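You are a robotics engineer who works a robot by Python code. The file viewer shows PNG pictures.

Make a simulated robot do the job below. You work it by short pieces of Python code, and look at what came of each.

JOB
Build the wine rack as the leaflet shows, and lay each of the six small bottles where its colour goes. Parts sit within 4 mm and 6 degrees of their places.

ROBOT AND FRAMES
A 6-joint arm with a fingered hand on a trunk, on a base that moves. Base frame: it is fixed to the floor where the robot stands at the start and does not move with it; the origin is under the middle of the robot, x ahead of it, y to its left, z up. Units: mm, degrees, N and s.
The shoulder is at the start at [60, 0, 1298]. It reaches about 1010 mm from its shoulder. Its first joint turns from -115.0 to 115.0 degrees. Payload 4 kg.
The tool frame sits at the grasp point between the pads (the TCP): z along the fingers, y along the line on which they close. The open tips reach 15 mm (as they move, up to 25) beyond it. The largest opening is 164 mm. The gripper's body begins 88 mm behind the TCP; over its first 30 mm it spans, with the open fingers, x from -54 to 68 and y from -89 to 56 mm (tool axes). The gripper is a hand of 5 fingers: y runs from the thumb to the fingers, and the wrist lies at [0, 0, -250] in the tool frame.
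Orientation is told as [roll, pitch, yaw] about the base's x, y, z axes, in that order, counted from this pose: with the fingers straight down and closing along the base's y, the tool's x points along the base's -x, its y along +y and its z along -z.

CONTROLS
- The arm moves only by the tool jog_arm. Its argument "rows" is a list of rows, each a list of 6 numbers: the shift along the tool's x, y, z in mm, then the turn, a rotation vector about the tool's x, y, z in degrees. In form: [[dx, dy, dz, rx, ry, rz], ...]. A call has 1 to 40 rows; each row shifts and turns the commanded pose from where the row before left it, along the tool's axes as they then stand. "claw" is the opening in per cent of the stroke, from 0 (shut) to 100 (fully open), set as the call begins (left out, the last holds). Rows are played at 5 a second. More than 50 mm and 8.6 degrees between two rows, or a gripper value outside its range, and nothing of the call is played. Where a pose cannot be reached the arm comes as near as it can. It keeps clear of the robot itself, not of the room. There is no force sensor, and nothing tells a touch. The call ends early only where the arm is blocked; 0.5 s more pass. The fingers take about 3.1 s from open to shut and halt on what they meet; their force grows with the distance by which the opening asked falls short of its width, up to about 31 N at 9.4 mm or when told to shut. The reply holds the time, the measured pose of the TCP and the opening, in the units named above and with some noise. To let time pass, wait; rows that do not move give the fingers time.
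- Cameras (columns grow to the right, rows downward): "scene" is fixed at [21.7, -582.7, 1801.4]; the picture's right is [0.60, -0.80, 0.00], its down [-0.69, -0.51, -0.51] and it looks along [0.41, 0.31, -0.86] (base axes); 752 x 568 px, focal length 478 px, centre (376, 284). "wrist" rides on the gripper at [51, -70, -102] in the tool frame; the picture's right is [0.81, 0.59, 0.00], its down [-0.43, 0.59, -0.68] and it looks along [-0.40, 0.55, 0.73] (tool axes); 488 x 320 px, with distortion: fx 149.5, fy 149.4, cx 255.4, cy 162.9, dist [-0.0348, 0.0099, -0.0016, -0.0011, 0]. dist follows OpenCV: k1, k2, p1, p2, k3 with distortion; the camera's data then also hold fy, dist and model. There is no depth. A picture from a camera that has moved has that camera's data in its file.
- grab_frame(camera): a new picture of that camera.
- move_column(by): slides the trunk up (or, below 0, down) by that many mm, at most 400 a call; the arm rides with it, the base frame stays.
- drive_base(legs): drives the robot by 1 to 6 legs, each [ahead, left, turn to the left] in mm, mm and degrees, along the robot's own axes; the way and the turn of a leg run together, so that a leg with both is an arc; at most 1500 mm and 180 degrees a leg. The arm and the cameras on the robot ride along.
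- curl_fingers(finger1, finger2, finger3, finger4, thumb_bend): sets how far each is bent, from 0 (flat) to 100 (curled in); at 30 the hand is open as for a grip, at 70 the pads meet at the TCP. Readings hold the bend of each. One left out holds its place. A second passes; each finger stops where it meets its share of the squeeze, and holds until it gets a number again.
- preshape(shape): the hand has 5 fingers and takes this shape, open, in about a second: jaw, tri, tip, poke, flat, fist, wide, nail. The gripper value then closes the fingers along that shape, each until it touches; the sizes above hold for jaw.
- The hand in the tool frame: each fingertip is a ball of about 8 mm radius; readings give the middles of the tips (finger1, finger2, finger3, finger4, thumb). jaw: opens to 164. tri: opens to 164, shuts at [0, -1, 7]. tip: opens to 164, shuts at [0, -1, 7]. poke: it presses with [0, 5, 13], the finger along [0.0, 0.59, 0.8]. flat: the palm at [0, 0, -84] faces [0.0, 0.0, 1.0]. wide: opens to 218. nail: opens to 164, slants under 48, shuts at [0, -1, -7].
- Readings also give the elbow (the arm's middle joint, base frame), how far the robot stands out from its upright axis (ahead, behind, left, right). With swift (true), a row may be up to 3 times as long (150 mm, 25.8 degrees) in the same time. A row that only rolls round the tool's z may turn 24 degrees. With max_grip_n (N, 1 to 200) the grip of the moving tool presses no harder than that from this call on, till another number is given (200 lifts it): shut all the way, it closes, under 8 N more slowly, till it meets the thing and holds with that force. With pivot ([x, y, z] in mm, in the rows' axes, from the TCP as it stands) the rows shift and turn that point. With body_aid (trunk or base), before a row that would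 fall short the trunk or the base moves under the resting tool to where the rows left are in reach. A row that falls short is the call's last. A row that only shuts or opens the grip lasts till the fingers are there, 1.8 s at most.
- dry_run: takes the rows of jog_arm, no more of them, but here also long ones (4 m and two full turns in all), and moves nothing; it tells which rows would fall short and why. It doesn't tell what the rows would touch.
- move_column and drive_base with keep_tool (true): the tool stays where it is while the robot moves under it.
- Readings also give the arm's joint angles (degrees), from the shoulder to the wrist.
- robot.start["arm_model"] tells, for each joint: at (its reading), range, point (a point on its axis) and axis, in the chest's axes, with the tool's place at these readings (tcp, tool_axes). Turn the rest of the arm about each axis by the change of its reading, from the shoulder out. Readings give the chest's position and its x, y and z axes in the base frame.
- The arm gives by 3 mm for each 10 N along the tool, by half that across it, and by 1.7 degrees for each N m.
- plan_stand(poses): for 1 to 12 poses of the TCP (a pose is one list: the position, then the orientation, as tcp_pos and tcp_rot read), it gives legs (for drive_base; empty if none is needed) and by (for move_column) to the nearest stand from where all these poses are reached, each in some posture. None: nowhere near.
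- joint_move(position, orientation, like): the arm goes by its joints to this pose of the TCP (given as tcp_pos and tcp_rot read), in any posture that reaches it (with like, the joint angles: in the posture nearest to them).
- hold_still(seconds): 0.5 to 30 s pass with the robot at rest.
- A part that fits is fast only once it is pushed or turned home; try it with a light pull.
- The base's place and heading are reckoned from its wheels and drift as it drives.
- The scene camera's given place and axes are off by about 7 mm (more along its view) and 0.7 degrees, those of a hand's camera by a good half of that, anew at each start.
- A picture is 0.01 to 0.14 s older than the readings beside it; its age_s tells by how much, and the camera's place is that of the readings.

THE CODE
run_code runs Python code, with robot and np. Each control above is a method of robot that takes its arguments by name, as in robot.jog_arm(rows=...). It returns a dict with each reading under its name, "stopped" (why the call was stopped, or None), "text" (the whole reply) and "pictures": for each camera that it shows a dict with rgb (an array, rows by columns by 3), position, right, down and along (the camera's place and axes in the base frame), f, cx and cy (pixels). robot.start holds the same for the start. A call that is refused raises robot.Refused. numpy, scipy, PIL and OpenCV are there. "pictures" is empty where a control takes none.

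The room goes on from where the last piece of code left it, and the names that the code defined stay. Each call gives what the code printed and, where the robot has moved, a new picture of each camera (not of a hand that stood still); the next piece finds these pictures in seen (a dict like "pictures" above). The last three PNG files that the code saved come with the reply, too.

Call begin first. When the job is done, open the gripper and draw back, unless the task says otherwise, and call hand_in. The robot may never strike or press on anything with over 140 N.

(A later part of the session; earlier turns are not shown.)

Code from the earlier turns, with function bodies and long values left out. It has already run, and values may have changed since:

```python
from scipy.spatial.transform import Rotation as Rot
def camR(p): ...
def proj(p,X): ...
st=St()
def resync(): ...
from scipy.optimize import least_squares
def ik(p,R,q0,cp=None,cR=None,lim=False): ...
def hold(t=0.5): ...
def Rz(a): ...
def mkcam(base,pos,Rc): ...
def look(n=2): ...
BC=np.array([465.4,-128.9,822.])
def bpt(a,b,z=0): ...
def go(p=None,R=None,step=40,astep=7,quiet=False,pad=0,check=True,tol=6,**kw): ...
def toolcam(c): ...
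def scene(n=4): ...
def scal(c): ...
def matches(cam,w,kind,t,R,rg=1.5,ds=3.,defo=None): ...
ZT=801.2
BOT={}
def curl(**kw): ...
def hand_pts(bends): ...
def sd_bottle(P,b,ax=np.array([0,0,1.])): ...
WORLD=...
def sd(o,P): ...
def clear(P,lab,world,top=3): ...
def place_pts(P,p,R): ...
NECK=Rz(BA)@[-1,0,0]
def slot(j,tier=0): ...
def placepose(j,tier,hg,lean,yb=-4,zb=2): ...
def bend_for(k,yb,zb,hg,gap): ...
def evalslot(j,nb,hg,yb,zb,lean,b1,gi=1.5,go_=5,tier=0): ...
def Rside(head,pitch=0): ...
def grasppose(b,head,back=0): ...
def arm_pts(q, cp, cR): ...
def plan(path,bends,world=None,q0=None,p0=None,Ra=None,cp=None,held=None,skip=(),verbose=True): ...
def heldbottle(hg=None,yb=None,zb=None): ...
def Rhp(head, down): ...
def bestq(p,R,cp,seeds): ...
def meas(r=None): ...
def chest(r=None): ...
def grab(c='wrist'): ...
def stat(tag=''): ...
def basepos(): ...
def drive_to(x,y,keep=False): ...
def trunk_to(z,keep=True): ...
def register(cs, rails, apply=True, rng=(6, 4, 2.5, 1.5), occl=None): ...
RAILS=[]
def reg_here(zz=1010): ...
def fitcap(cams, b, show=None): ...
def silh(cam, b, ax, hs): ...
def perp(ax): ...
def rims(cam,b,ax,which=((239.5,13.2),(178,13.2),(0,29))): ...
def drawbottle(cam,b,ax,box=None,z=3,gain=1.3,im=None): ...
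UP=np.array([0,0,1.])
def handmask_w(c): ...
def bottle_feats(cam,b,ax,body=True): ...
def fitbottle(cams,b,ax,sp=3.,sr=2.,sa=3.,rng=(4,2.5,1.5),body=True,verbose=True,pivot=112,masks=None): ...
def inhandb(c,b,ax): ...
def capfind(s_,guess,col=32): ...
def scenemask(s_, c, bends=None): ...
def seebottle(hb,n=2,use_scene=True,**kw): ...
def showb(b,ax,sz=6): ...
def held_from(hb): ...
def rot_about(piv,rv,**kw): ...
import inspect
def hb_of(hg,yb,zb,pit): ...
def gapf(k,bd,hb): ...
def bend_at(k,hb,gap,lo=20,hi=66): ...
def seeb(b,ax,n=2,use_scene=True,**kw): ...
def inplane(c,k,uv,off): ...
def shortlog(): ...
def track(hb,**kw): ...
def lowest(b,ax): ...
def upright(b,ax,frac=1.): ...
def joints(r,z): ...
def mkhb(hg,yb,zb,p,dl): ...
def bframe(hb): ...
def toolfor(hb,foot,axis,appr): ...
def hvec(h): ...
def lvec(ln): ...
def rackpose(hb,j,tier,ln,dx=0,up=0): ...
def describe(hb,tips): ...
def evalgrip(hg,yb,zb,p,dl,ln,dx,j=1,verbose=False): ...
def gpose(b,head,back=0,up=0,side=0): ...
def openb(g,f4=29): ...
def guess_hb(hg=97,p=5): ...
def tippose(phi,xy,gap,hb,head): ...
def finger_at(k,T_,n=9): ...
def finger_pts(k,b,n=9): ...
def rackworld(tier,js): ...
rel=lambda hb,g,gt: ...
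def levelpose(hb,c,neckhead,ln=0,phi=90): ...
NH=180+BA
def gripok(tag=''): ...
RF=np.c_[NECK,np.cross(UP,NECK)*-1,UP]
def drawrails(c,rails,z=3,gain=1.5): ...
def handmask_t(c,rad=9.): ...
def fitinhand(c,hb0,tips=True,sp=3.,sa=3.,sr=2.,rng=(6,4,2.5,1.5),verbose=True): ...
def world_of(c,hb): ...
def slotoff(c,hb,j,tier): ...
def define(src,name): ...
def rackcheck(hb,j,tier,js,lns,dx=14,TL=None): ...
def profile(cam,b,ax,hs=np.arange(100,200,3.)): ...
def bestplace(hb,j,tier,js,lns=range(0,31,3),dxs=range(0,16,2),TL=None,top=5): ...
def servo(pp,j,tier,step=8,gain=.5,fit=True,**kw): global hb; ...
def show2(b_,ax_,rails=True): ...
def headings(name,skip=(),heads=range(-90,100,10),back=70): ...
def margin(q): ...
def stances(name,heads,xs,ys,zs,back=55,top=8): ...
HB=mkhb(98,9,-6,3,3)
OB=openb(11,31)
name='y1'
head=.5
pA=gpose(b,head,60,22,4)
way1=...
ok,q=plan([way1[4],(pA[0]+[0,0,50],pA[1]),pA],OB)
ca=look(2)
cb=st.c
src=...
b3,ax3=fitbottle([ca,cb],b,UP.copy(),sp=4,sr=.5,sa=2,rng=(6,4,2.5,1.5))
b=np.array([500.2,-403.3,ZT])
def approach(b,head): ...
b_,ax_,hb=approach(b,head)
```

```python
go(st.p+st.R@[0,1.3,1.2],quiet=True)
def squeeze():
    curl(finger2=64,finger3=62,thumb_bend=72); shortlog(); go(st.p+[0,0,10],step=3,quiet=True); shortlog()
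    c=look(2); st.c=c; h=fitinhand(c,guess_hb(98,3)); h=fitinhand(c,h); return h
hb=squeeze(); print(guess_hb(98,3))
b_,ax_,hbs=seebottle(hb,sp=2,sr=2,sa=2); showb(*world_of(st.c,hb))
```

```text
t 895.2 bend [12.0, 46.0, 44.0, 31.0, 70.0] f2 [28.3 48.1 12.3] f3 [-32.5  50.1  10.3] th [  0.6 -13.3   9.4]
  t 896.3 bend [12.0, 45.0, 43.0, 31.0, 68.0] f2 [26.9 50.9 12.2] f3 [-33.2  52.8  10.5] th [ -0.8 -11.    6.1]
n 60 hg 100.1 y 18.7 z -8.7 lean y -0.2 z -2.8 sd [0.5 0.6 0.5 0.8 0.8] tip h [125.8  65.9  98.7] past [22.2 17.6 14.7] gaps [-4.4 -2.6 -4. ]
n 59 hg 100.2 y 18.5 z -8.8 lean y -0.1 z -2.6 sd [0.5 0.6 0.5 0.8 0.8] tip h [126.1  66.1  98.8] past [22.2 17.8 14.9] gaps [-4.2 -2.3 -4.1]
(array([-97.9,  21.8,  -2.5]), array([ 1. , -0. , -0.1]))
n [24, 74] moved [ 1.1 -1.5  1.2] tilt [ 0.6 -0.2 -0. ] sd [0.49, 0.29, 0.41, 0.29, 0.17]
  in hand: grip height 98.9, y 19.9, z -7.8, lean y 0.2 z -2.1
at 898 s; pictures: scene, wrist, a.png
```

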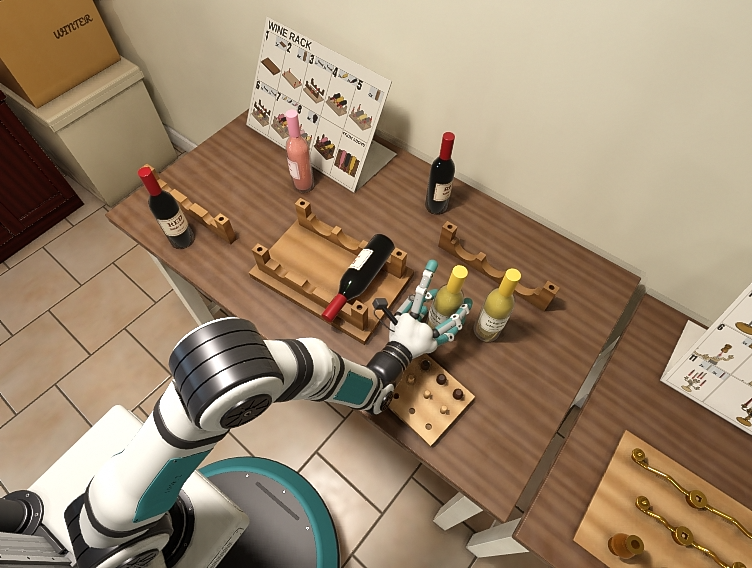

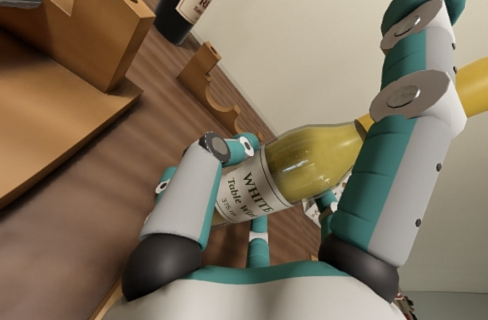

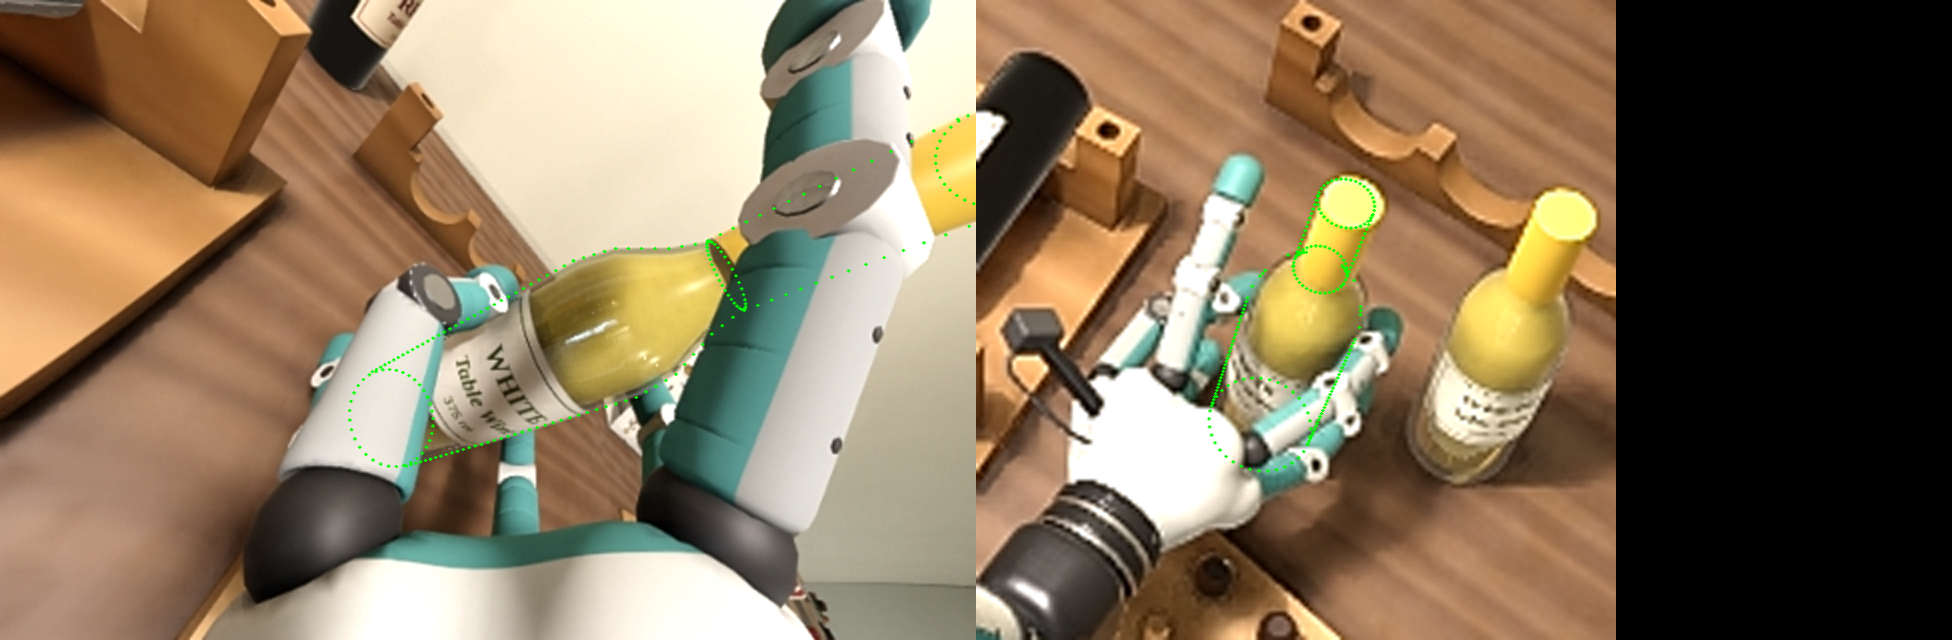

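```python
WORLD.pop(name); hb=((hb[0]+hbs[0])/2,(hb[1]+hbs[1])/np.linalg.norm(hb[1]+hbs[1]))
go(st.p+[0,0,22],step=6,quiet=True); curl(finger1=42,finger4=3); hold(1); shortlog(); print(st.r['fingertips'])
c=look(2); st.c=c; hb=fitinhand(c,hb); T0=np.array(st.r['fingertips']); BH=list(T0)
cen=(lambda w:w[0]+w[1]*95)(world_of(c,hb)); print(cen)
way1=[levelpose(hb,cen+[0,5,50],5,0,5),levelpose(hb,(500,-370,1010),25,0,42)]
ok,q=plan(way1,BH,held=held_from(hb))
cp=chest()[0].copy(); cp[2]=1235; q,e=ik(*way1[-1],q,cp,np.eye(3)); print(q,e)
way2=[levelpose(hb,(480,-260,1000),30,0,85)]+[levelpose(hb,(480,-200,1000),h,0,85) for h in (80,130)]+[levelpose(hb,(480,-140,1000),NH,10,87),rackpose(hb,0,0,20,12,90)]
ok2,q=plan(way2,BH,held=held_from(hb),q0=q,p0=way1[-1][0],Ra=way1[-1][1],cp=cp); print(ok,ok2)
bestplace(hb,0,0,(-1,))
```

```text
t 900.6 bend [37.0, 44.0, 42.0, 4.0, 70.0] f2 [26.4 52.9 11.7] f3 [-34.1  53.9  11.1] th [ 0.1 -9.3  6.4]
[[70.9, -24.0, 8.2], [26.4, 52.9, 11.7], [-34.1, 53.9, 11.1], [-111.0, -35.6, -10.0], [0.1, -9.3, 6.4]]
n 68 hg 100.3 y 20.7 z -8.3 lean y 0.8 z -2.1 sd [0.6 0.6 0.5 0.4 0.4] tip h [126.4  66.   99.5] past [20.9 18.2 14.7] gaps [-4.9 -3.3 -3.9]
[ 498.3 -415.7  924.4]
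[ 505.1 -389.4  978.4] q [ 23.  24. 123. 145.  55. -73.] margin 13 (j5) err 0.0 dq 6 (35.1, 'f3', 'y2')
[ 499.7 -347.3 1008. ] q [ 21.  16. 103.  55.  39.   5.] margin 25 (j4) err 0.0 dq 16 (43.7, 'f3', 'y2')
[ 20.8  37.5   0.  107.7  91.6  31.1 -38.2] 2.3378242792605794e-13
[ 474.3 -239.3  992.2] q [ 0. 42. 88.  2. 48. 58.] margin 33 (j6) err 0.0 dq 17 (56.7, 'f4', 'front1')
[ 460.5 -191.1  992.2] q [-4. 42. 88.  4. 49. 10.] margin 32 (j6) err 0.0 dq 5 (63.6, 'held', 'front1')
[ 460.6 -209.2  992.2] q [ -2.  43.  86.   3.  53. -40.] margin 28 (j6) err 0.0 dq 6 (62.5, 'held', 'back1')
[ 476.5 -162.1  995.7] q [-11.  46.  81. -12.  56. -77.] margin 25 (j6) err 0.0 dq 4 (62.7, 'held', 'back1')
[ 480.1 -150.3  952.6] q [-16.  51.  80. -25.  54. -63.] margin 27 (j6) err 0.0 dq 7 (55.1, 'f3', 'back1')
True True
(21, 8, [(1.3, 'o3', 'back1'), (1.5, 'f4', 'nb-1'), (1.6, 'f2', 'board'), (2.5, 'oth', 'nb-1')])
(21, 10, [(1.1, 'f4', 'nb-1'), (1.6, 'f2', 'board'), (2.6, 'oth', 'nb-1'), (3.3, 'o3', 'back1')])
(21, 14, [(1.1, 'f4', 'nb-1'), (1.6, 'f2', 'board'), (1.8, 'f1', 'front1'), (2.6, 'oth', 'nb-1')])
(21, 12, [(1.0, 'f4', 'nb-1'), (1.6, 'f2', 'board'), (2.5, 'oth', 'nb-1'), (3.5, 'f3', 'board')])
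(24, 8, [(0.4, 'f2', 'board'), (1.3, 'o3', 'back1'), (2.1, 'o2', 'board'), (2.2, 'f3', 'board')])
release [38.8 38.4 67.1]
at 901 s; pictures: scene, wrist
```

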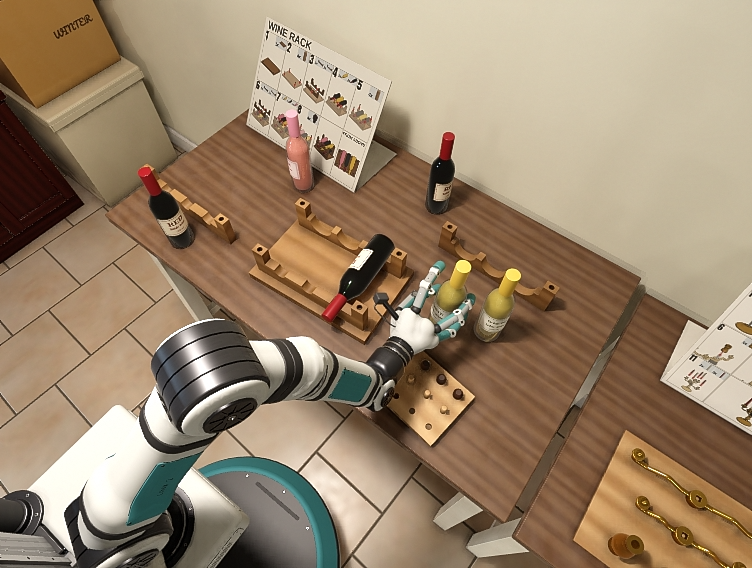

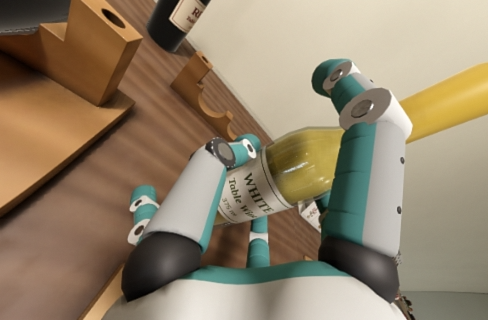

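```python
go(*way1[0],step=12,astep=3,quiet=True); gripok(); go(*way1[1],step=10,astep=3,quiet=True); gripok()
trunk_to(1235); gripok()
ok,q=plan(way2,BH,held=held_from(hb),verbose=False); assert ok
go(*way2[0],step=10,astep=3,quiet=True); gripok()
for w_ in way2[1:]: go(*w_,step=15,astep=5,quiet=True); gripok()
c=look(2); st.c=c; c90=c; st.s=scal(scene(3)); h=fitinhand(c,hb); slotoff(c,h,0,0); show2(*world_of(c,h))
```

```text
tips moved 0.0
 tips moved 0.0
chest [-197.9 -243.4 1230.9] tool moved [-0.9 -0.5  0. ]
 tips moved 1.5
 tips moved 1.5
 tips moved 1.5
 tips moved 1.5
 tips moved 2.3
 tips moved 2.3
n 81 hg 105.1 y 20.1 z -9.0 lean y -0.4 z -2.4 sd [0.7 0.7 0.5 0.4 0.4] tip h [131.1  72.3 104.8] past [22.5 18.9 15.4] gaps [-3.9 -3.  -4. ]
  neckward 7.0 | at back rail left,up [ 2.5 87.5] | at front rail [-0.1 90. ]
at 923 s; pictures: scene, wrist, a.png
```

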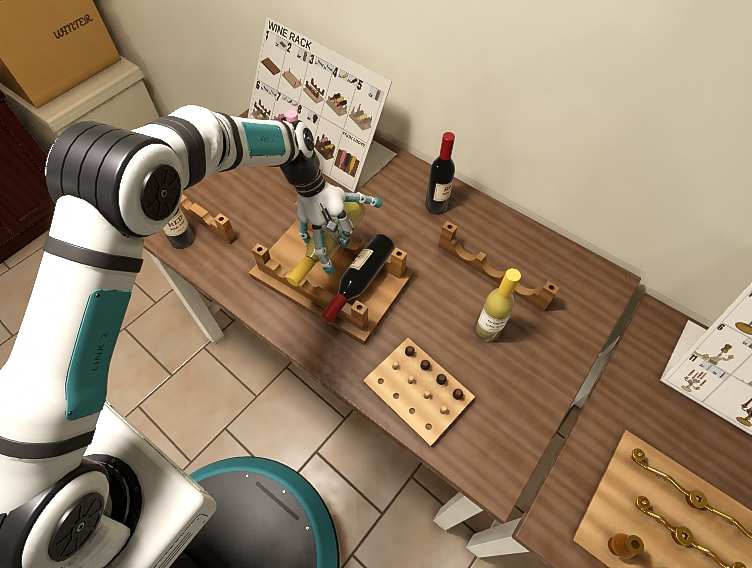

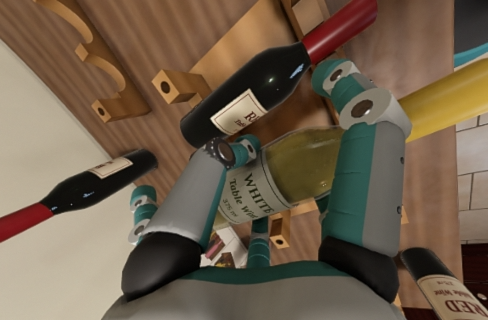

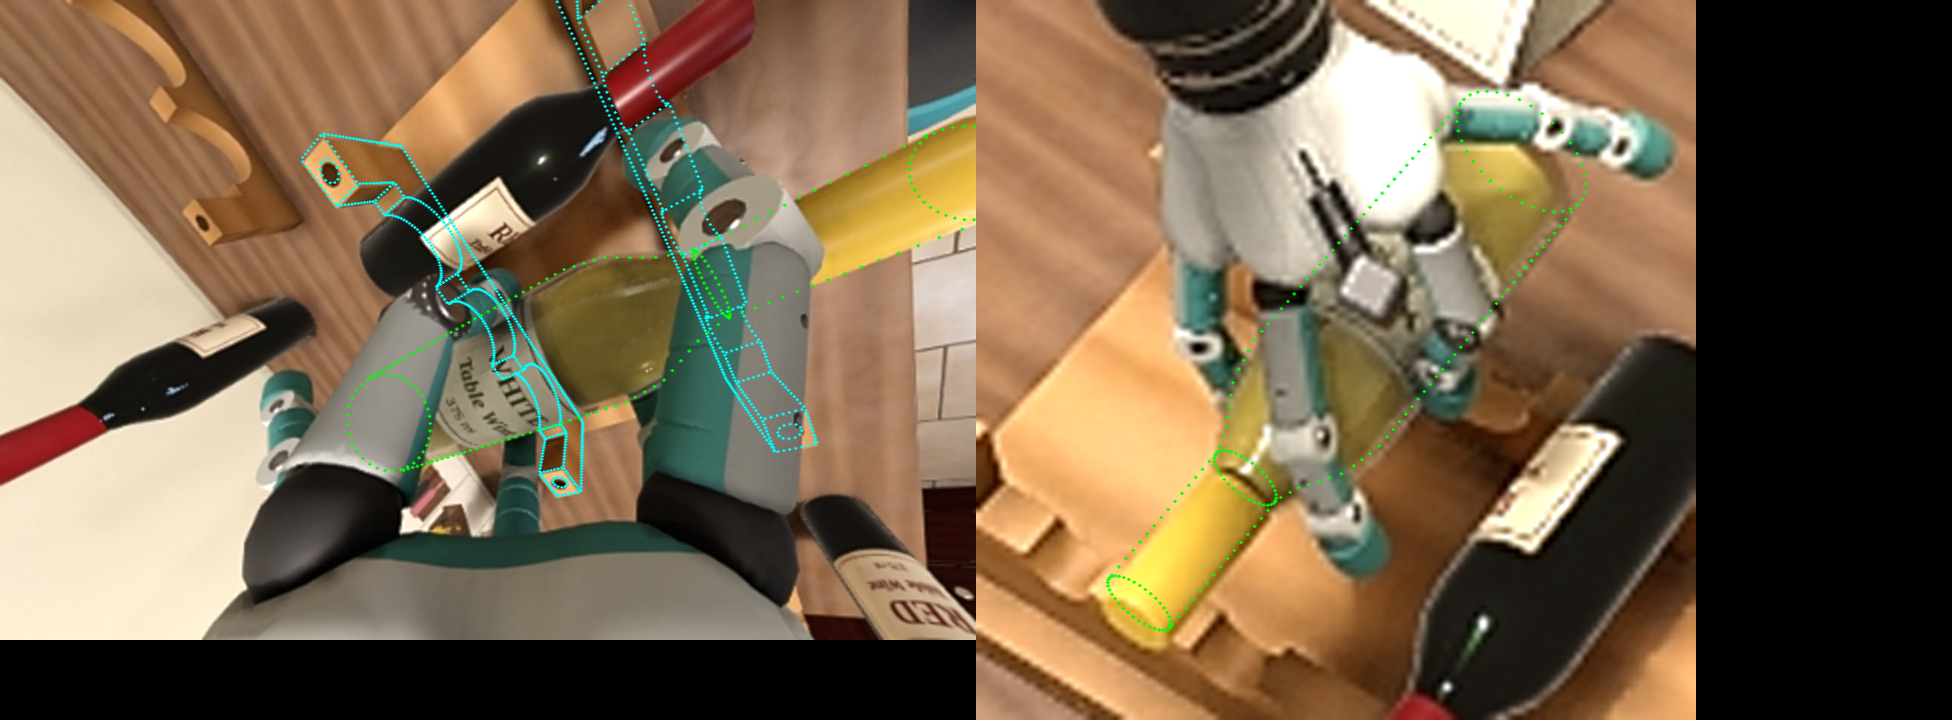

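```python
def occluder(c,objs):
    # True where the line of sight to a point is free of these bottles
    def f(cam,W):
        ok=np.ones(len(W),bool); o=cam['position']
        for t in np.linspace(.15,.97,42):
            P=o+(W-o)*t
            for b,a in objs: ok&=sd_bottle(P,b,a)>3
        return ok
    return f
def reg4(cs,rails,objs=(),held=None,apply=False,rng=(5,3,2,1.5)):
    y=np.zeros(4); piv=BC*[1,1,0]
    def wc(c,y): E=Rz(y[3]); return mkcam(c,E@(c['position']-piv)+piv+y[:3],E@camR(c))
    for rg in rng:
        M=[]
        for c in cs:
            oc=occluder(c,list(objs)+([world_of(c,held)] if held else []))
            for kd,t,R in rails:
                m=matches(wc(c,y),1,kd,t,R,rg=rg)
                if m:
                    k=oc(c,m[1]@R.T+t)
                    if k.sum()>2: M.append((c,t,R,[m[0]]+[a[k] for a in m[1:]]))
        def f(y):
            r_=np.concatenate([((proj(wc(c,y),m[1]@R.T+t)-m[2])*m[3]).sum(1)*m[4]/.6 for c,t,R,m in M]); return np.r_[np.sign(r_)*np.sqrt(np.log1p(r_**2)),y/[6,6,3,.7]]
        so=least_squares(f,y); y=so.x
    print('drift',np.round(y,2).tolist(),'sd',np.round(np.sqrt(np.diag(np.linalg.inv(so.jac.T@so.jac))),2).tolist(),'n',[len(m[3][1]) for m in M],'rms %.2f'%np.sqrt(np.mean(so.fun**2)))
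    if apply:
        E=Rz(y[3]); sh=piv-E@piv+y[:3]; st.CR=E@st.CR; st.Ct=E@st.Ct+sh; st.p=E@st.p+sh; st.R=E@st.R
    return y
def lying(): return [(v[1],v[2]) for k,v in WORLD.items() if v[0]=='bottle' and k[0] in 'LU']
hb=mkhb(99,20.7,-8.3,2.3,-.2); LN,DX=21,11
st.e=st.p-c['tp']; st.w=Rot.from_matrix(st.R@c['tR'].T).as_rotvec(); print(st.e,np.degrees(st.w))
cs=[c90]
for up in (70,50):
    servo(rackpose(hb,0,0,LN,DX,up),0,0,fit=False); cs.append(st.c)
for c_ in cs: reg4([c_],RAILS,lying(),hb)
reg4(cs,RAILS,lying(),hb)
st.s=scal(scene(3)); show2(*world_of(st.c,hb))
```

```text
[-0.1 -1.7  2.3] [ 0.3 -0.2  0.1]
cmd-meas [ 0.8 -0.9  2.8] [ 0.5  0.2 -0.2] tips [  70.9  -24.     8.2   27.1   53.1   12.4  -31.8   54.9   11.2 -111.   -35.6  -10.     0.1   -9.3    6.4]
  neckward 12.1 | at back rail left,up [-0.5 69.8] | at front rail [-1.3 68.9]
cmd-meas [ 0.6 -2.4  2.8] [ 0.5 -0.2  0.2] tips [  70.9  -24.     8.2   27.1   53.1   12.4  -31.8   54.9   11.2 -111.   -35.6  -10.     0.1   -9.3    6.4]
  neckward 11.1 | at back rail left,up [ 0.9 49.5] | at front rail [ 1.5 50.1]
drift [-1.45, -2.01, 0.34, 0.25] sd [0.12, 0.15, 0.17, 0.05] n [16, 230] rms 0.38
drift [-0.32, -1.69, 1.15, 0.3] sd [0.11, 0.13, 0.13, 0.05] n [17, 245] rms 0.35
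drift [0.14, -1.77, 0.35, -0.03] sd [0.09, 0.09, 0.09, 0.03] n [64, 207] rms 0.60
drift [-0.78, -2.01, 0.79, 0.3] sd [0.07, 0.08, 0.08, 0.03] n [14, 225, 21, 246, 31, 211] rms 0.55
at 926 s; pictures: scene, wrist, a.png
```

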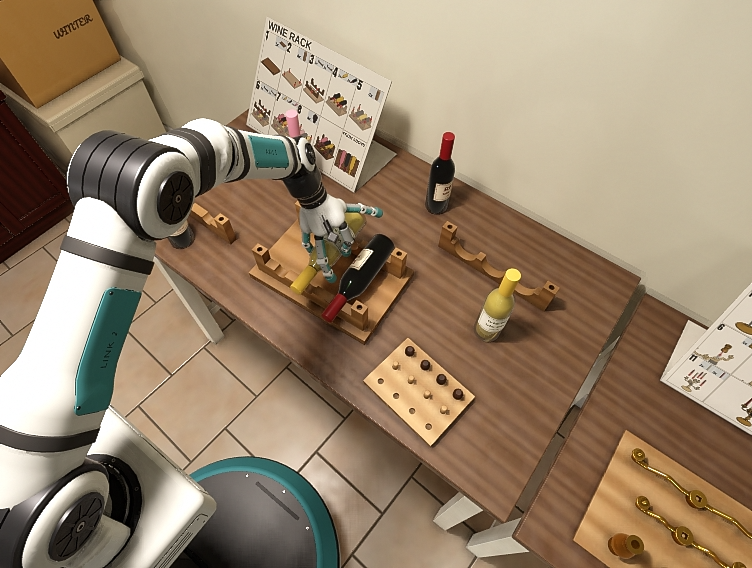

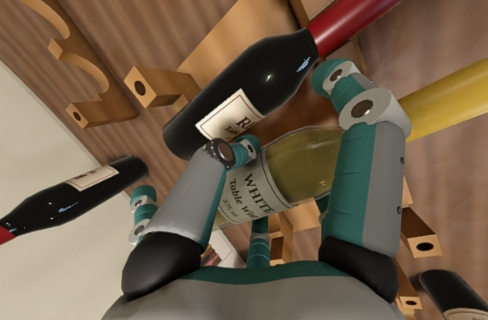

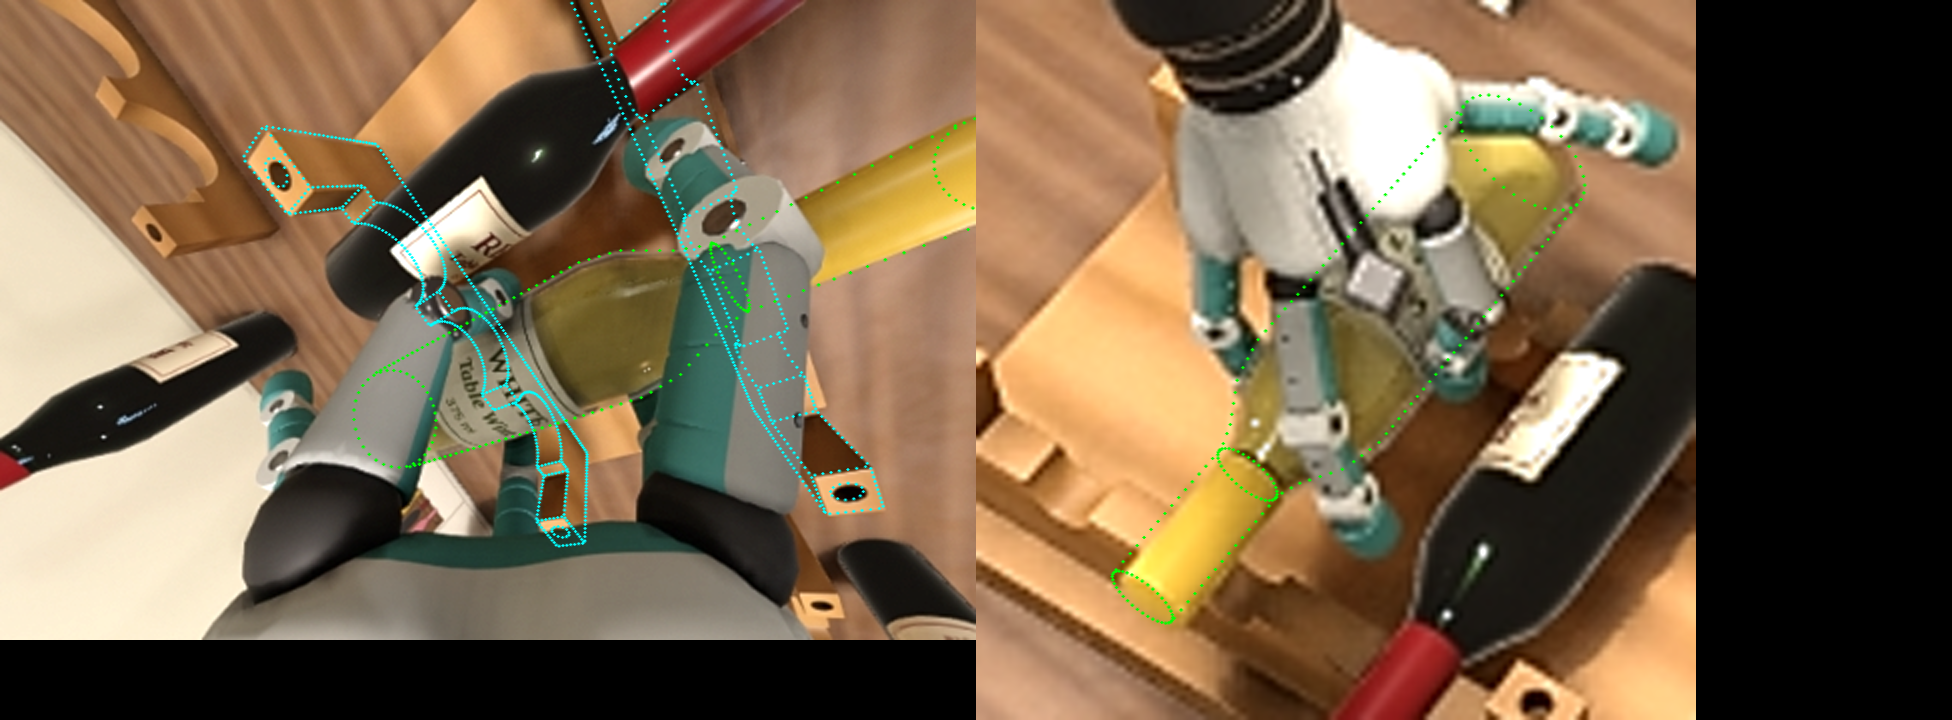

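```python
def shiftframe(d): d=np.array(d,float); st.Ct=st.Ct+d; st.p=st.p+d
shiftframe([-.4,-1.8,.5])
def lowerbottle(j,tier,LN,DX,ups=(30,18,10,6,3.5,1.5,0,-1.5,-3)):
    for up in ups:
        ez=st.e[2]; servo(rackpose(hb,j,tier,LN,DX,up),j,tier,step=4,gain=.4 if up>7 else 0,fit=False); gripok()
        if up<12 and (st.p-st.c['tp'])[2]<ez-1.8: print('touch at',up); break
    st.s=scal(scene(3)); show2(*world_of(st.c,hb))
    P,lab=hand_pts(np.array(st.c['tips'])); print(clear(place_pts(P,st.c['tp'],st.c['tR']),lab,{k:v for k,v in WORLD.items() if k[0] in 'bfLU'},6))
lowerbottle(0,0,LN,DX)
```

```text
cmd-meas [ 0.9 -1.8  2.5] [ 0.6 -0.3  0.3] tips [  70.9  -24.     8.2   27.1   53.1   12.4  -31.8   54.9   11.2 -111.   -35.6  -10.     0.1   -9.3    6.4]
  neckward 11.3 | at back rail left,up [-0.3 29.8] | at front rail [ 0.3 30.4]
 tips moved 2.3
cmd-meas [ 0.4 -1.1  2.2] [ 0.6 -0.1 -0.2] tips [  70.9  -24.     8.2   27.1   53.1   12.4  -31.8   54.9   11.2 -111.   -35.6  -10.     0.1   -9.3    6.4]
  neckward 10.9 | at back rail left,up [-0.3 18.5] | at front rail [-1.3 18.3]
 tips moved 2.3
cmd-meas [ 0.9 -1.7  1. ] [ 0.4 -0.2  0.3] tips [  70.9  -24.     8.2   27.1   53.1   12.4  -31.8   54.9   11.2 -111.   -35.6  -10.     0.1   -9.3    6.4]
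  neckward 11.3 | at back rail left,up [-0.1 11.4] | at front rail [ 0.5 11.6]
 tips moved 2.3
cmd-meas [ 0.6 -1.3  0.9] [0.1 0.3 0.2] tips [  70.9  -24.     8.2   27.1   53.1   12.4  -31.8   54.9   11.2 -111.   -35.6  -10.     0.1   -9.3    6.4]
  neckward 10.9 | at back rail left,up [-0.3  7.6] | at front rail [-0.3  6.3]
 tips moved 2.3
cmd-meas [ 0.7 -1.   0.7] [0.1 0.1 0.2] tips [  70.9  -24.     8.2   27.1   53.1   12.4  -31.5   54.4   10.5 -111.   -35.6  -10.     0.1   -9.3    6.4]
  neckward 11.0 | at back rail left,up [-0.7  5.1] | at front rail [-0.5  4.3]
 tips moved 2.6
cmd-meas [-0.4 -1.6 -1.2] [-0.1  0.2  0.1] tips [  70.9  -24.     8.2   27.1   53.1   12.4  -31.5   54.4   10.5 -111.   -35.6  -10.     0.1   -9.3    6.4]
  neckward 9.9 | at back rail left,up [-0.1  5.2] | at front rail [-0.1  4.1]
 tips moved 2.6
touch at 1.5
[(3.2, 'f1', 'L-1'), (5.4, 'f2', 'board'), (6.8, 'f1', 'front1'), (7.2, 'th', 'L-1'), (9.2, 'f3', 'board'), (10.4, 'f4', 'L-1')]
at 935 s; pictures: scene, wrist, a.png
```

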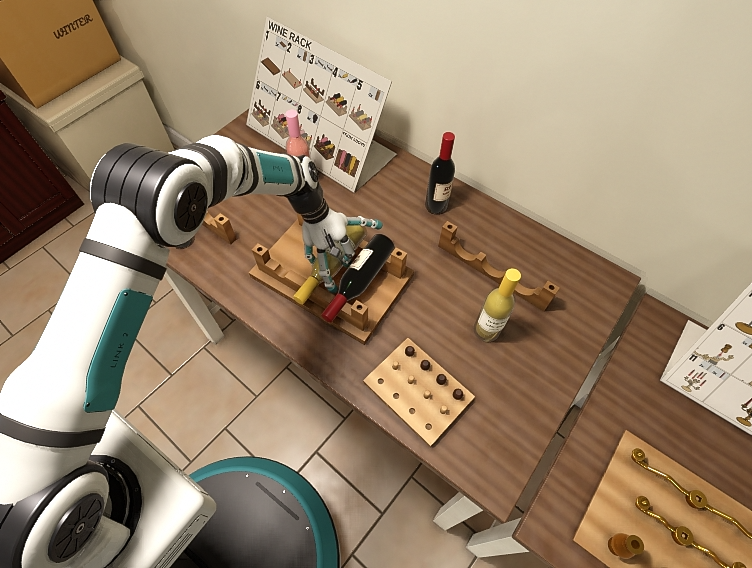

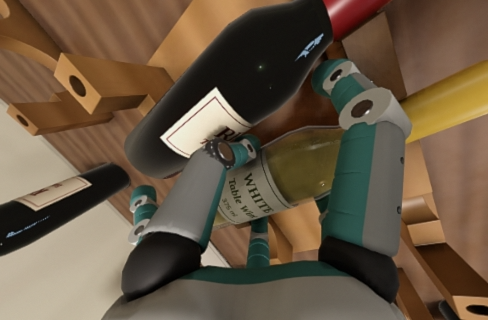

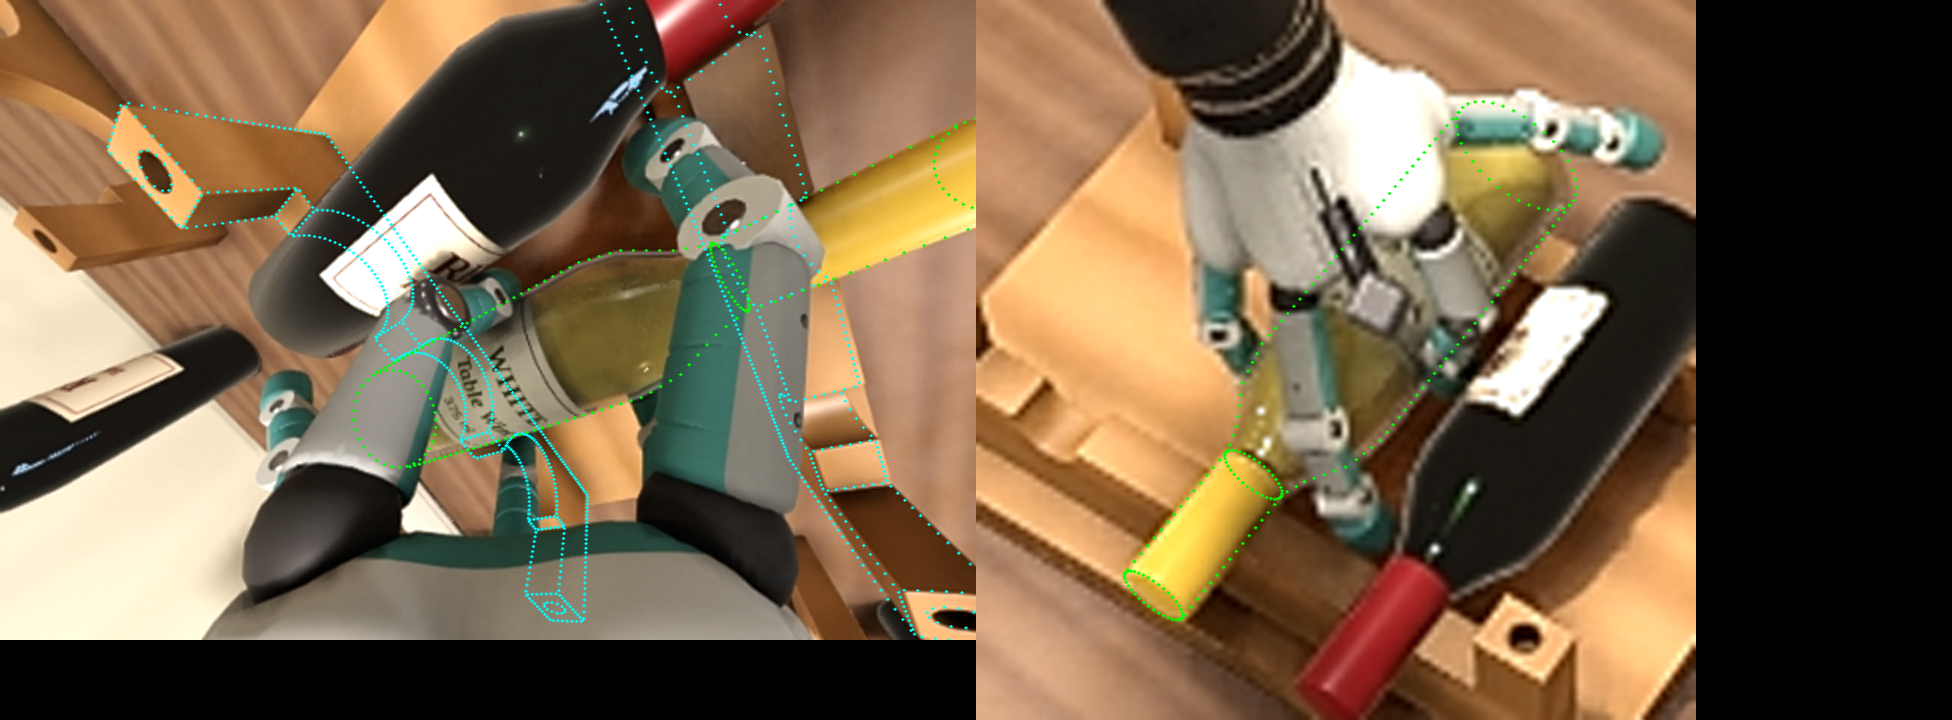

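```python
go(st.p+[0,0,1.5],quiet=True); bseat,aseat=world_of(st.c,hb); print((bseat-slot(0))@RF)
def release(steps):
    for f2,f3,t in steps:
        curl(finger2=f2,finger3=f3,thumb_bend=t); shortlog()
    st.c=look(2); print('cmd-meas',st.p-st.c['tp'],st.r['fingertips'])
def exitplan(Wd,piv,n=9,ds=8,TL=None):
    P,lab=hand_pts(np.array(st.r['fingertips']) if TL is None else TL); p,R=st.c['tp'].copy(),st.c['tR'].copy(); out=[]; print('start',clear(place_pts(P,p,R),lab,Wd,4))
    for i in range(n):
        best=None
        for dy in (-3,-1.5,0,1.5,3):
            for dxx in (-1.5,0,1.5):
                for ro in (-3,0,3):
                    E=Rot.from_rotvec(NECK*ro,degrees=True).as_matrix(); R2=E@R; p2=piv+E@(p-piv)+R2@[dxx,dy,-ds]; W=place_pts(P,p2,R2)
                    d=np.concatenate([sd(o,W[:,:3])-W[:,3] for o in Wd.values()]); sc=-np.log(np.exp(-np.clip(d,-9,12)/1.2).sum())-.03*(abs(dy)+abs(dxx)+abs(ro))
                    if best is None or sc>best[0]: best=(sc,p2,R2,(dxx,dy,ro))
        _,p,R,mv=best; out.append((p,R)); print(mv,clear(place_pts(P,p,R),lab,Wd,3))
    return out
release([(43,42,68),(39,38,66)])
WORLD['L0']=('bottle',slot(0)+NECK*((bseat-slot(0))@NECK)+[0,0,3.5],NECK.copy()); WORLD['L-1']=('bottle',slot(-1)+NECK*12+[0,0,3],NECK.copy())
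Wd={k:v for k,v in WORLD.items() if k in ('board','front1','back1','L-1','L0')}
ex=exitplan(Wd,WORLD['L0'][1])
```

```text
[ 9.9 -0.1  5.4]
  t 936.6 bend [42.0, 43.0, 42.0, 4.0, 69.0] f2 [29.6 54.8 13. ] f3 [-32.9  54.9  12.6] th [  0.3 -12.2   8.7]
  t 937.9 bend [42.0, 38.0, 37.0, 4.0, 67.0] f2 [42.3 60.1  8.3] f3 [-43.3  62.3   8.5] th [  0.  -17.    7.3]
cmd-meas [ 1.9 -1.2  1.3] [[62.2, -20.0, 7.8], [41.7, 57.8, 7.2], [-41.9, 59.5, 6.3], [-111.0, -35.6, -10.0], [0.1, -17.3, 5.7]]
start [(-0.3, 'th', 'L-1'), (1.3, 'f2', 'L0'), (1.5, 'f3', 'L0'), (3.1, 'f1', 'L-1')]
(1.5, 1.5, 0) [(0.1, 'th', 'L0'), (2.8, 'f2', 'L0'), (3.1, 'f3', 'L0')]
(1.5, -1.5, 0) [(1.1, 'th', 'L0'), (1.6, 'f2', 'L0'), (1.7, 'f3', 'L0')]
(1.5, 0, 0) [(2.4, 'th', 'L0'), (2.6, 'f2', 'L0'), (3.0, 'f3', 'L0')]
(0, 0, 0) [(4.8, 'f2', 'L0'), (5.0, 'th', 'L0'), (5.9, 'f3', 'L0')]
(0, 0, 0) [(8.4, 'f2', 'L0'), (8.9, 'th', 'L0'), (9.9, 'f3', 'L0')]
(0, 0, 0) [(13.0, 'f2', 'L0'), (13.8, 'th', 'L0'), (14.9, 'f3', 'L0')]
(0, 0, 0) [(18.4, 'f2', 'L0'), (19.4, 'th', 'L0'), (20.5, 'f3', 'L0')]
(0, 0, 0) [(24.4, 'f2', 'L0'), (25.5, 'th', 'L0'), (26.7, 'f3', 'L0')]
(0, 0, 0) [(30.8, 'f2', 'L0'), (32.0, 'th', 'L0'), (33.2, 'f3', 'L0')]
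at 938 s; pictures: scene, wrist
```

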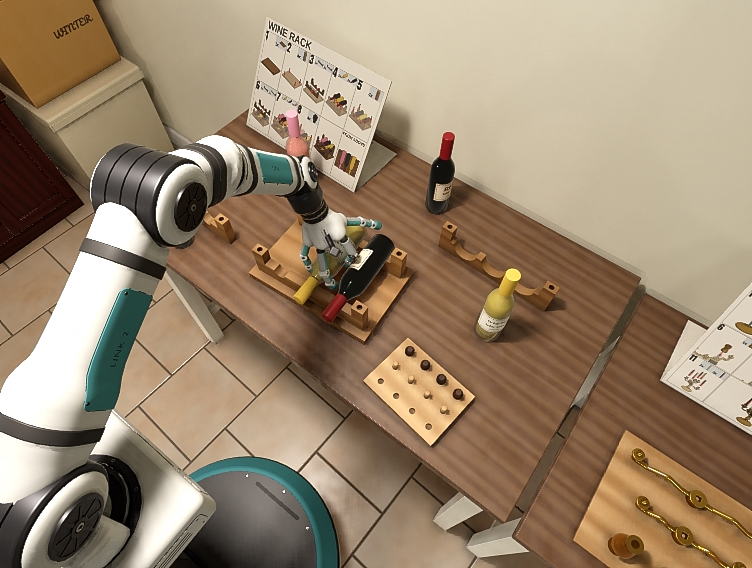

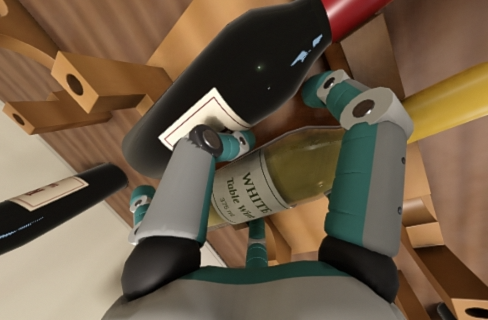

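```python
def withdraw(more=((7,None),(6,(38,37,64)),(12,None),(20,None),(30,None))):
    z=st.R[:,2].copy()
    for d,op in more:
        if op: curl(finger2=op[0],finger3=op[1],thumb_bend=op[2])
        T1=np.array(st.r['fingertips']); go(st.p-z*d,step=4 if d<15 else 8,quiet=True); print(d,'tips moved',np.abs(np.array(st.r['fingertips'])-T1).max(1),'cmd-meas',st.p-meas()[0])
    go(st.p+[0,0,50],step=15,quiet=True)
withdraw()
def checkslot(key,j,tier):
    c=look(2); st.c=c; st.s=scal(scene(4)); b,a=fitbottle([c,st.s],WORLD[key][1],NECK.copy(),sp=2,sr=.7,sa=3,masks={1:scenemask(st.s,c)}); d=(b-slot(j,tier))@RF; t=a@RF
    print(key,'neckward %.1f'%d[0],'back',(d+t*(45-d[0]))[1:],'front',(d+t*(205-d[0]))[1:]); return b,a
b_,a_=checkslot('L0',0,0); show2(b_,a_); checkslot('L-1',-1,0)
```

```text
7 tips moved [0. 0. 0. 0. 0.] cmd-meas [-1.5 -1.5  0.6]
6 tips moved [0.  0.  4.4 0.  1.2] cmd-meas [-1.1 -1.9  1.9]
12 tips moved [0. 0. 2. 0. 0.] cmd-meas [-0.1 -1.7  1.2]
20 tips moved [0. 0. 0. 0. 0.] cmd-meas [0.1 0.2 1. ]
30 tips moved [0. 0. 0. 0. 0.] cmd-meas [ 0.3 -2.6  2.2]
n [63, 106] moved [ 0.7 -0.9  0.7] tilt [-0.   0.2 -0.7] sd [0.57, 0.6, 0.21, 0.33, 0.34]
L0 neckward 9.2 back [-1.1  5.1] front [-0.7  3.2]
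n [84, 116] moved [-0.4 -0.5  1.8] tilt [ 0.  -0.4  0.2] sd [0.26, 0.47, 0.39, 0.18, 0.3]
L-1 neckward 12.4 back [0.  4.5] front [-1.  5.]
at 947 s; pictures: scene, wrist, a.png
```

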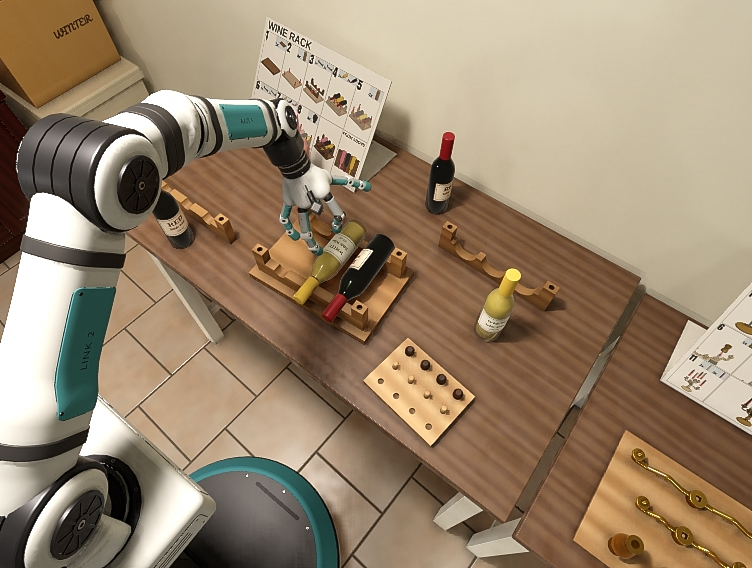

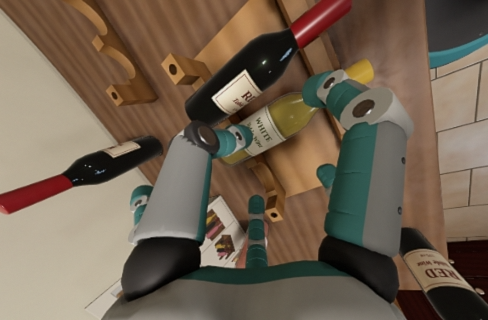

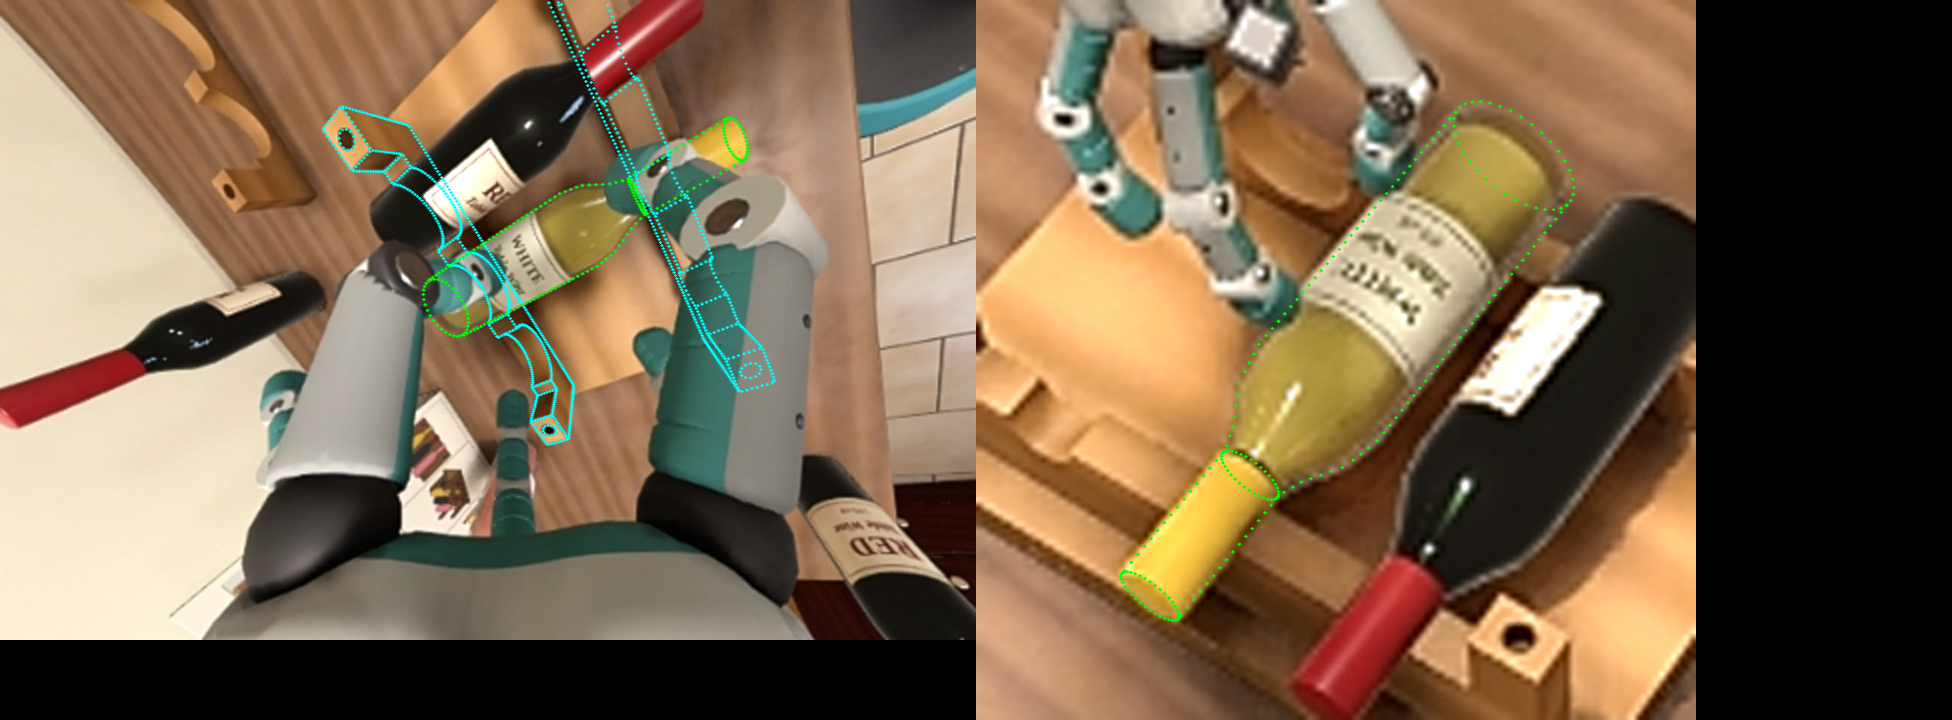

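```python
def slot(j,tier=0): return bpt(125,78*j,45.3+80*tier)
WORLD['L0']=('bottle',slot(0)+NECK*9.3,NECK.copy()); WORLD['L-1']=('bottle',slot(-1)+NECK*12.3,NECK.copy())
name='red1'; b=BOT[name]; print(b)
L=stances(name,(20,30,40,55,60,65,70),(-200,),(-243,),(1000,1040),top=14)
print(headings(name,heads=range(20,80,5)))
```

```text
[323.2 242.4 801.2]
(np.float64(14.3), 6, 40, -200, -243, 1000, [-51.0, 35.0, 122.0, 12.0, -64.0, 88.0])
(np.float64(14.1), 6, 55, -200, -243, 1000, [-43.0, 35.0, 122.0, -14.0, -64.0, 98.0])
(np.float64(13.6), 6, 60, -200, -243, 1000, [-40.0, 35.0, 121.0, -22.0, -65.0, 102.0])
(np.float64(13.5), 6, 30, -200, -243, 1000, [-56.0, 36.0, 119.0, 29.0, -65.0, 81.0])
(np.float64(12.9), 6, 65, -200, -243, 1000, [-37.0, 36.0, 120.0, -31.0, -65.0, 105.0])
(np.float64(12.0), 6, 70, -200, -243, 1000, [-35.0, 37.0, 118.0, 141.0, 66.0, -71.0])
(np.float64(11.6), 6, 20, -200, -243, 1000, [-61.0, 38.0, 114.0, -135.0, 67.0, -106.0])
(np.float64(9.3), 6, 30, -200, -243, 1040, [-56.0, 42.0, 117.0, 28.0, -68.0, 83.0])
(np.float64(9.3), 6, 40, -200, -243, 1040, [-51.0, 41.0, 120.0, 12.0, -68.0, 89.0])
(np.float64(9.1), 6, 55, -200, -243, 1040, [-43.0, 41.0, 120.0, -13.0, -68.0, 97.0])
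(np.float64(9.0), 6, 60, -200, -243, 1040, [-40.0, 41.0, 119.0, -22.0, -69.0, 100.0])
(np.float64(8.8), 6, 65, -200, -243, 1040, [-37.0, 42.0, 118.0, -30.0, -69.0, 103.0])
(np.float64(8.6), 6, 20, -200, -243, 1040, [-61.0, 44.0, 113.0, 44.0, -69.0, 77.0])
(np.float64(8.5), 6, 70, -200, -243, 1040, [-35.0, 42.0, 116.0, 142.0, 70.0, -74.0])
{20: (29.9, 'f3', 'c'), 25: (26.8, 'f3', 'c'), 30: (23.9, 'f3', 'c'), 35: (21.3, 'f3', 'c'), 40: (18.9, 'f3', 'c'), 45: (16.8, 'f3', 'c'), 50: (15.1, 'f3', 'c'), 55: (13.6, 'f3', 'c'), 60: (12.4, 'f3', 'c'), 65: (11.6, 'f3', 'c'), 70: (11.1, 'f3', 'c'), 75: (10.8, 'f3', 'c')}
at 947 s; pictures: none, as the robot has not moved
```

```python
resync(); head=66; pA=gpose(b,head,60,22,4)
way1=[([400,-60,1070],[0,0,0]),([330,50,1080],[0,0,-60]),(pA[0]-hvec(head)*30+[0,0,130],Rhp(head+20,45)),(pA[0]-hvec(head)*10+[0,0,90],Rhp(head+8,20))]
ok,q=plan(way1[:3],OB); cp=chest()[0].copy(); cp[2]=1020; q,e=ik(*way1[2],q,cp,np.eye(3)); print(q)
ok2,q=plan([way1[3],(pA[0]+[0,0,50],pA[1]),pA,gpose(b,head,22,4,4),gpose(b,head),gpose(b,head,0,30)],OB,q0=q,p0=way1[2][0],Ra=way1[2][1],cp=cp); print(ok,ok2)
assert ok and ok2
go(*way1[0],quiet=True); curl(finger1=OB[0],finger2=OB[1],finger3=OB[2],finger4=OB[3],thumb_bend=OB[4])
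for w_ in way1[1:3]: go(*w_,astep=6,step=25,quiet=True)
trunk_to(1020)
go(*way1[3],astep=4,step=20,quiet=True); go(pA[0]+[0,0,50],pA[1],astep=4,step=20); ca=look(2)
go(*pA,step=12); print(st.r['bend'],st.r['fingertips'])
cb=look(2); st.c=cb; st.s=scal(scene(3))
b3,ax3=fitbottle([ca,cb],b,UP.copy(),sp=5,sr=.5,sa=2,rng=(8,6,4,2.5,1.5)); print(b3,ax3*100)
showb(b3,ax3)
```

```text
[ 400.  -60. 1070.] q [-19.  30.  94.   0.  55. -71.] margin 24 (j6) err 0.0 dq 4 (84.4, 'f3', 'back1')
[ 330.   50. 1080.] q [-32.  27.  97.   0.  55.   2.] margin 26 (j6) err 0.0 dq 7 (118.4, 'f2', 'red1')
[ 277.1  171.  1051.4] q [-31.  27. 116.  80.  36. -34.] margin 28 (j6) err 0.0 dq 11 (37.0, 'f2', 'red1')
[-30.5   7.4   0.  107.7  51.2  48.4   4.7]
[ 285.3  189.2 1011.4] q [-30.  11. 125. 111.  44. -46.] margin 22 (j4) err 0.0 dq 13 (30.9, 'f2', 'red1')
[289.3 198.4 971.4] q [-33.  23. 131. 143.  65. -72.] margin 16 (j6) err 0.0 dq 10 (29.2, 'f3', 'red1')
[289.3 198.4 921.4] q [-33.  31. 129. 145.  71. -76.] margin 10 (j6) err 0.0 dq 3 (28.8, 'f2', 'red1')
[304.8 233.1 903.4] q [-36.  36. 123. 148.  69. -76.] margin 11 (j6) err 0.0 dq 3 (6.9, 'f2', 'red1')
[317.4 251.5 899.4] q [-37.  39. 119. 148.  67. -75.] margin 13 (j6) err 0.0 dq 2 (2.0, 'f4', 'red1')
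[317.4 251.5 929.4] q [-37.  34. 120. 148.  65. -74.] margin 15 (j6) err 0.0 dq 2 (2.0, 'f4', 'red1')
True True
chest [-200.5 -244.  1023.2] tool moved [ 0.5  0.4 -0.5]
 t 962.6 pos [290.4 198.8 970.9] rot [ -42.9   86.1 -156.9] err [ 1.   0.4 -0.5] [-0.  -0.4  0.1] grip 91.6 q [-33.2, 24.1, 0.0, 129.6, 143.2, 65.6, -72.0] 
 t 964.6 pos [292.2 198.4 921.2] rot [ -42.8   86.2 -156.7] err [ 2.8 -0.  -0.2] [ 0.  -0.5  0.2] grip 91.6 q [-33.1, 31.9, 0.0, 128.3, 144.7, 70.8, -76.1] 
[12.0, 41.0, 37.0, 31.0, 55.0] [[105.3, -35.9, -6.8], [40.2, 54.8, 7.0], [-44.6, 61.1, 6.8], [-82.7, -27.0, 8.0], [-0.3, -39.1, 6.5]]
n [91, 77] moved [3.1 2.4 0.2] tilt [-0.  -0.1 -0. ] sd [0.42, 0.83, 0.14, 0.2, 0.38]
[326.2 244.9 801.4] [ -0.   -0.1 100. ]
at 965 s; pictures: scene, wrist, a.png
```

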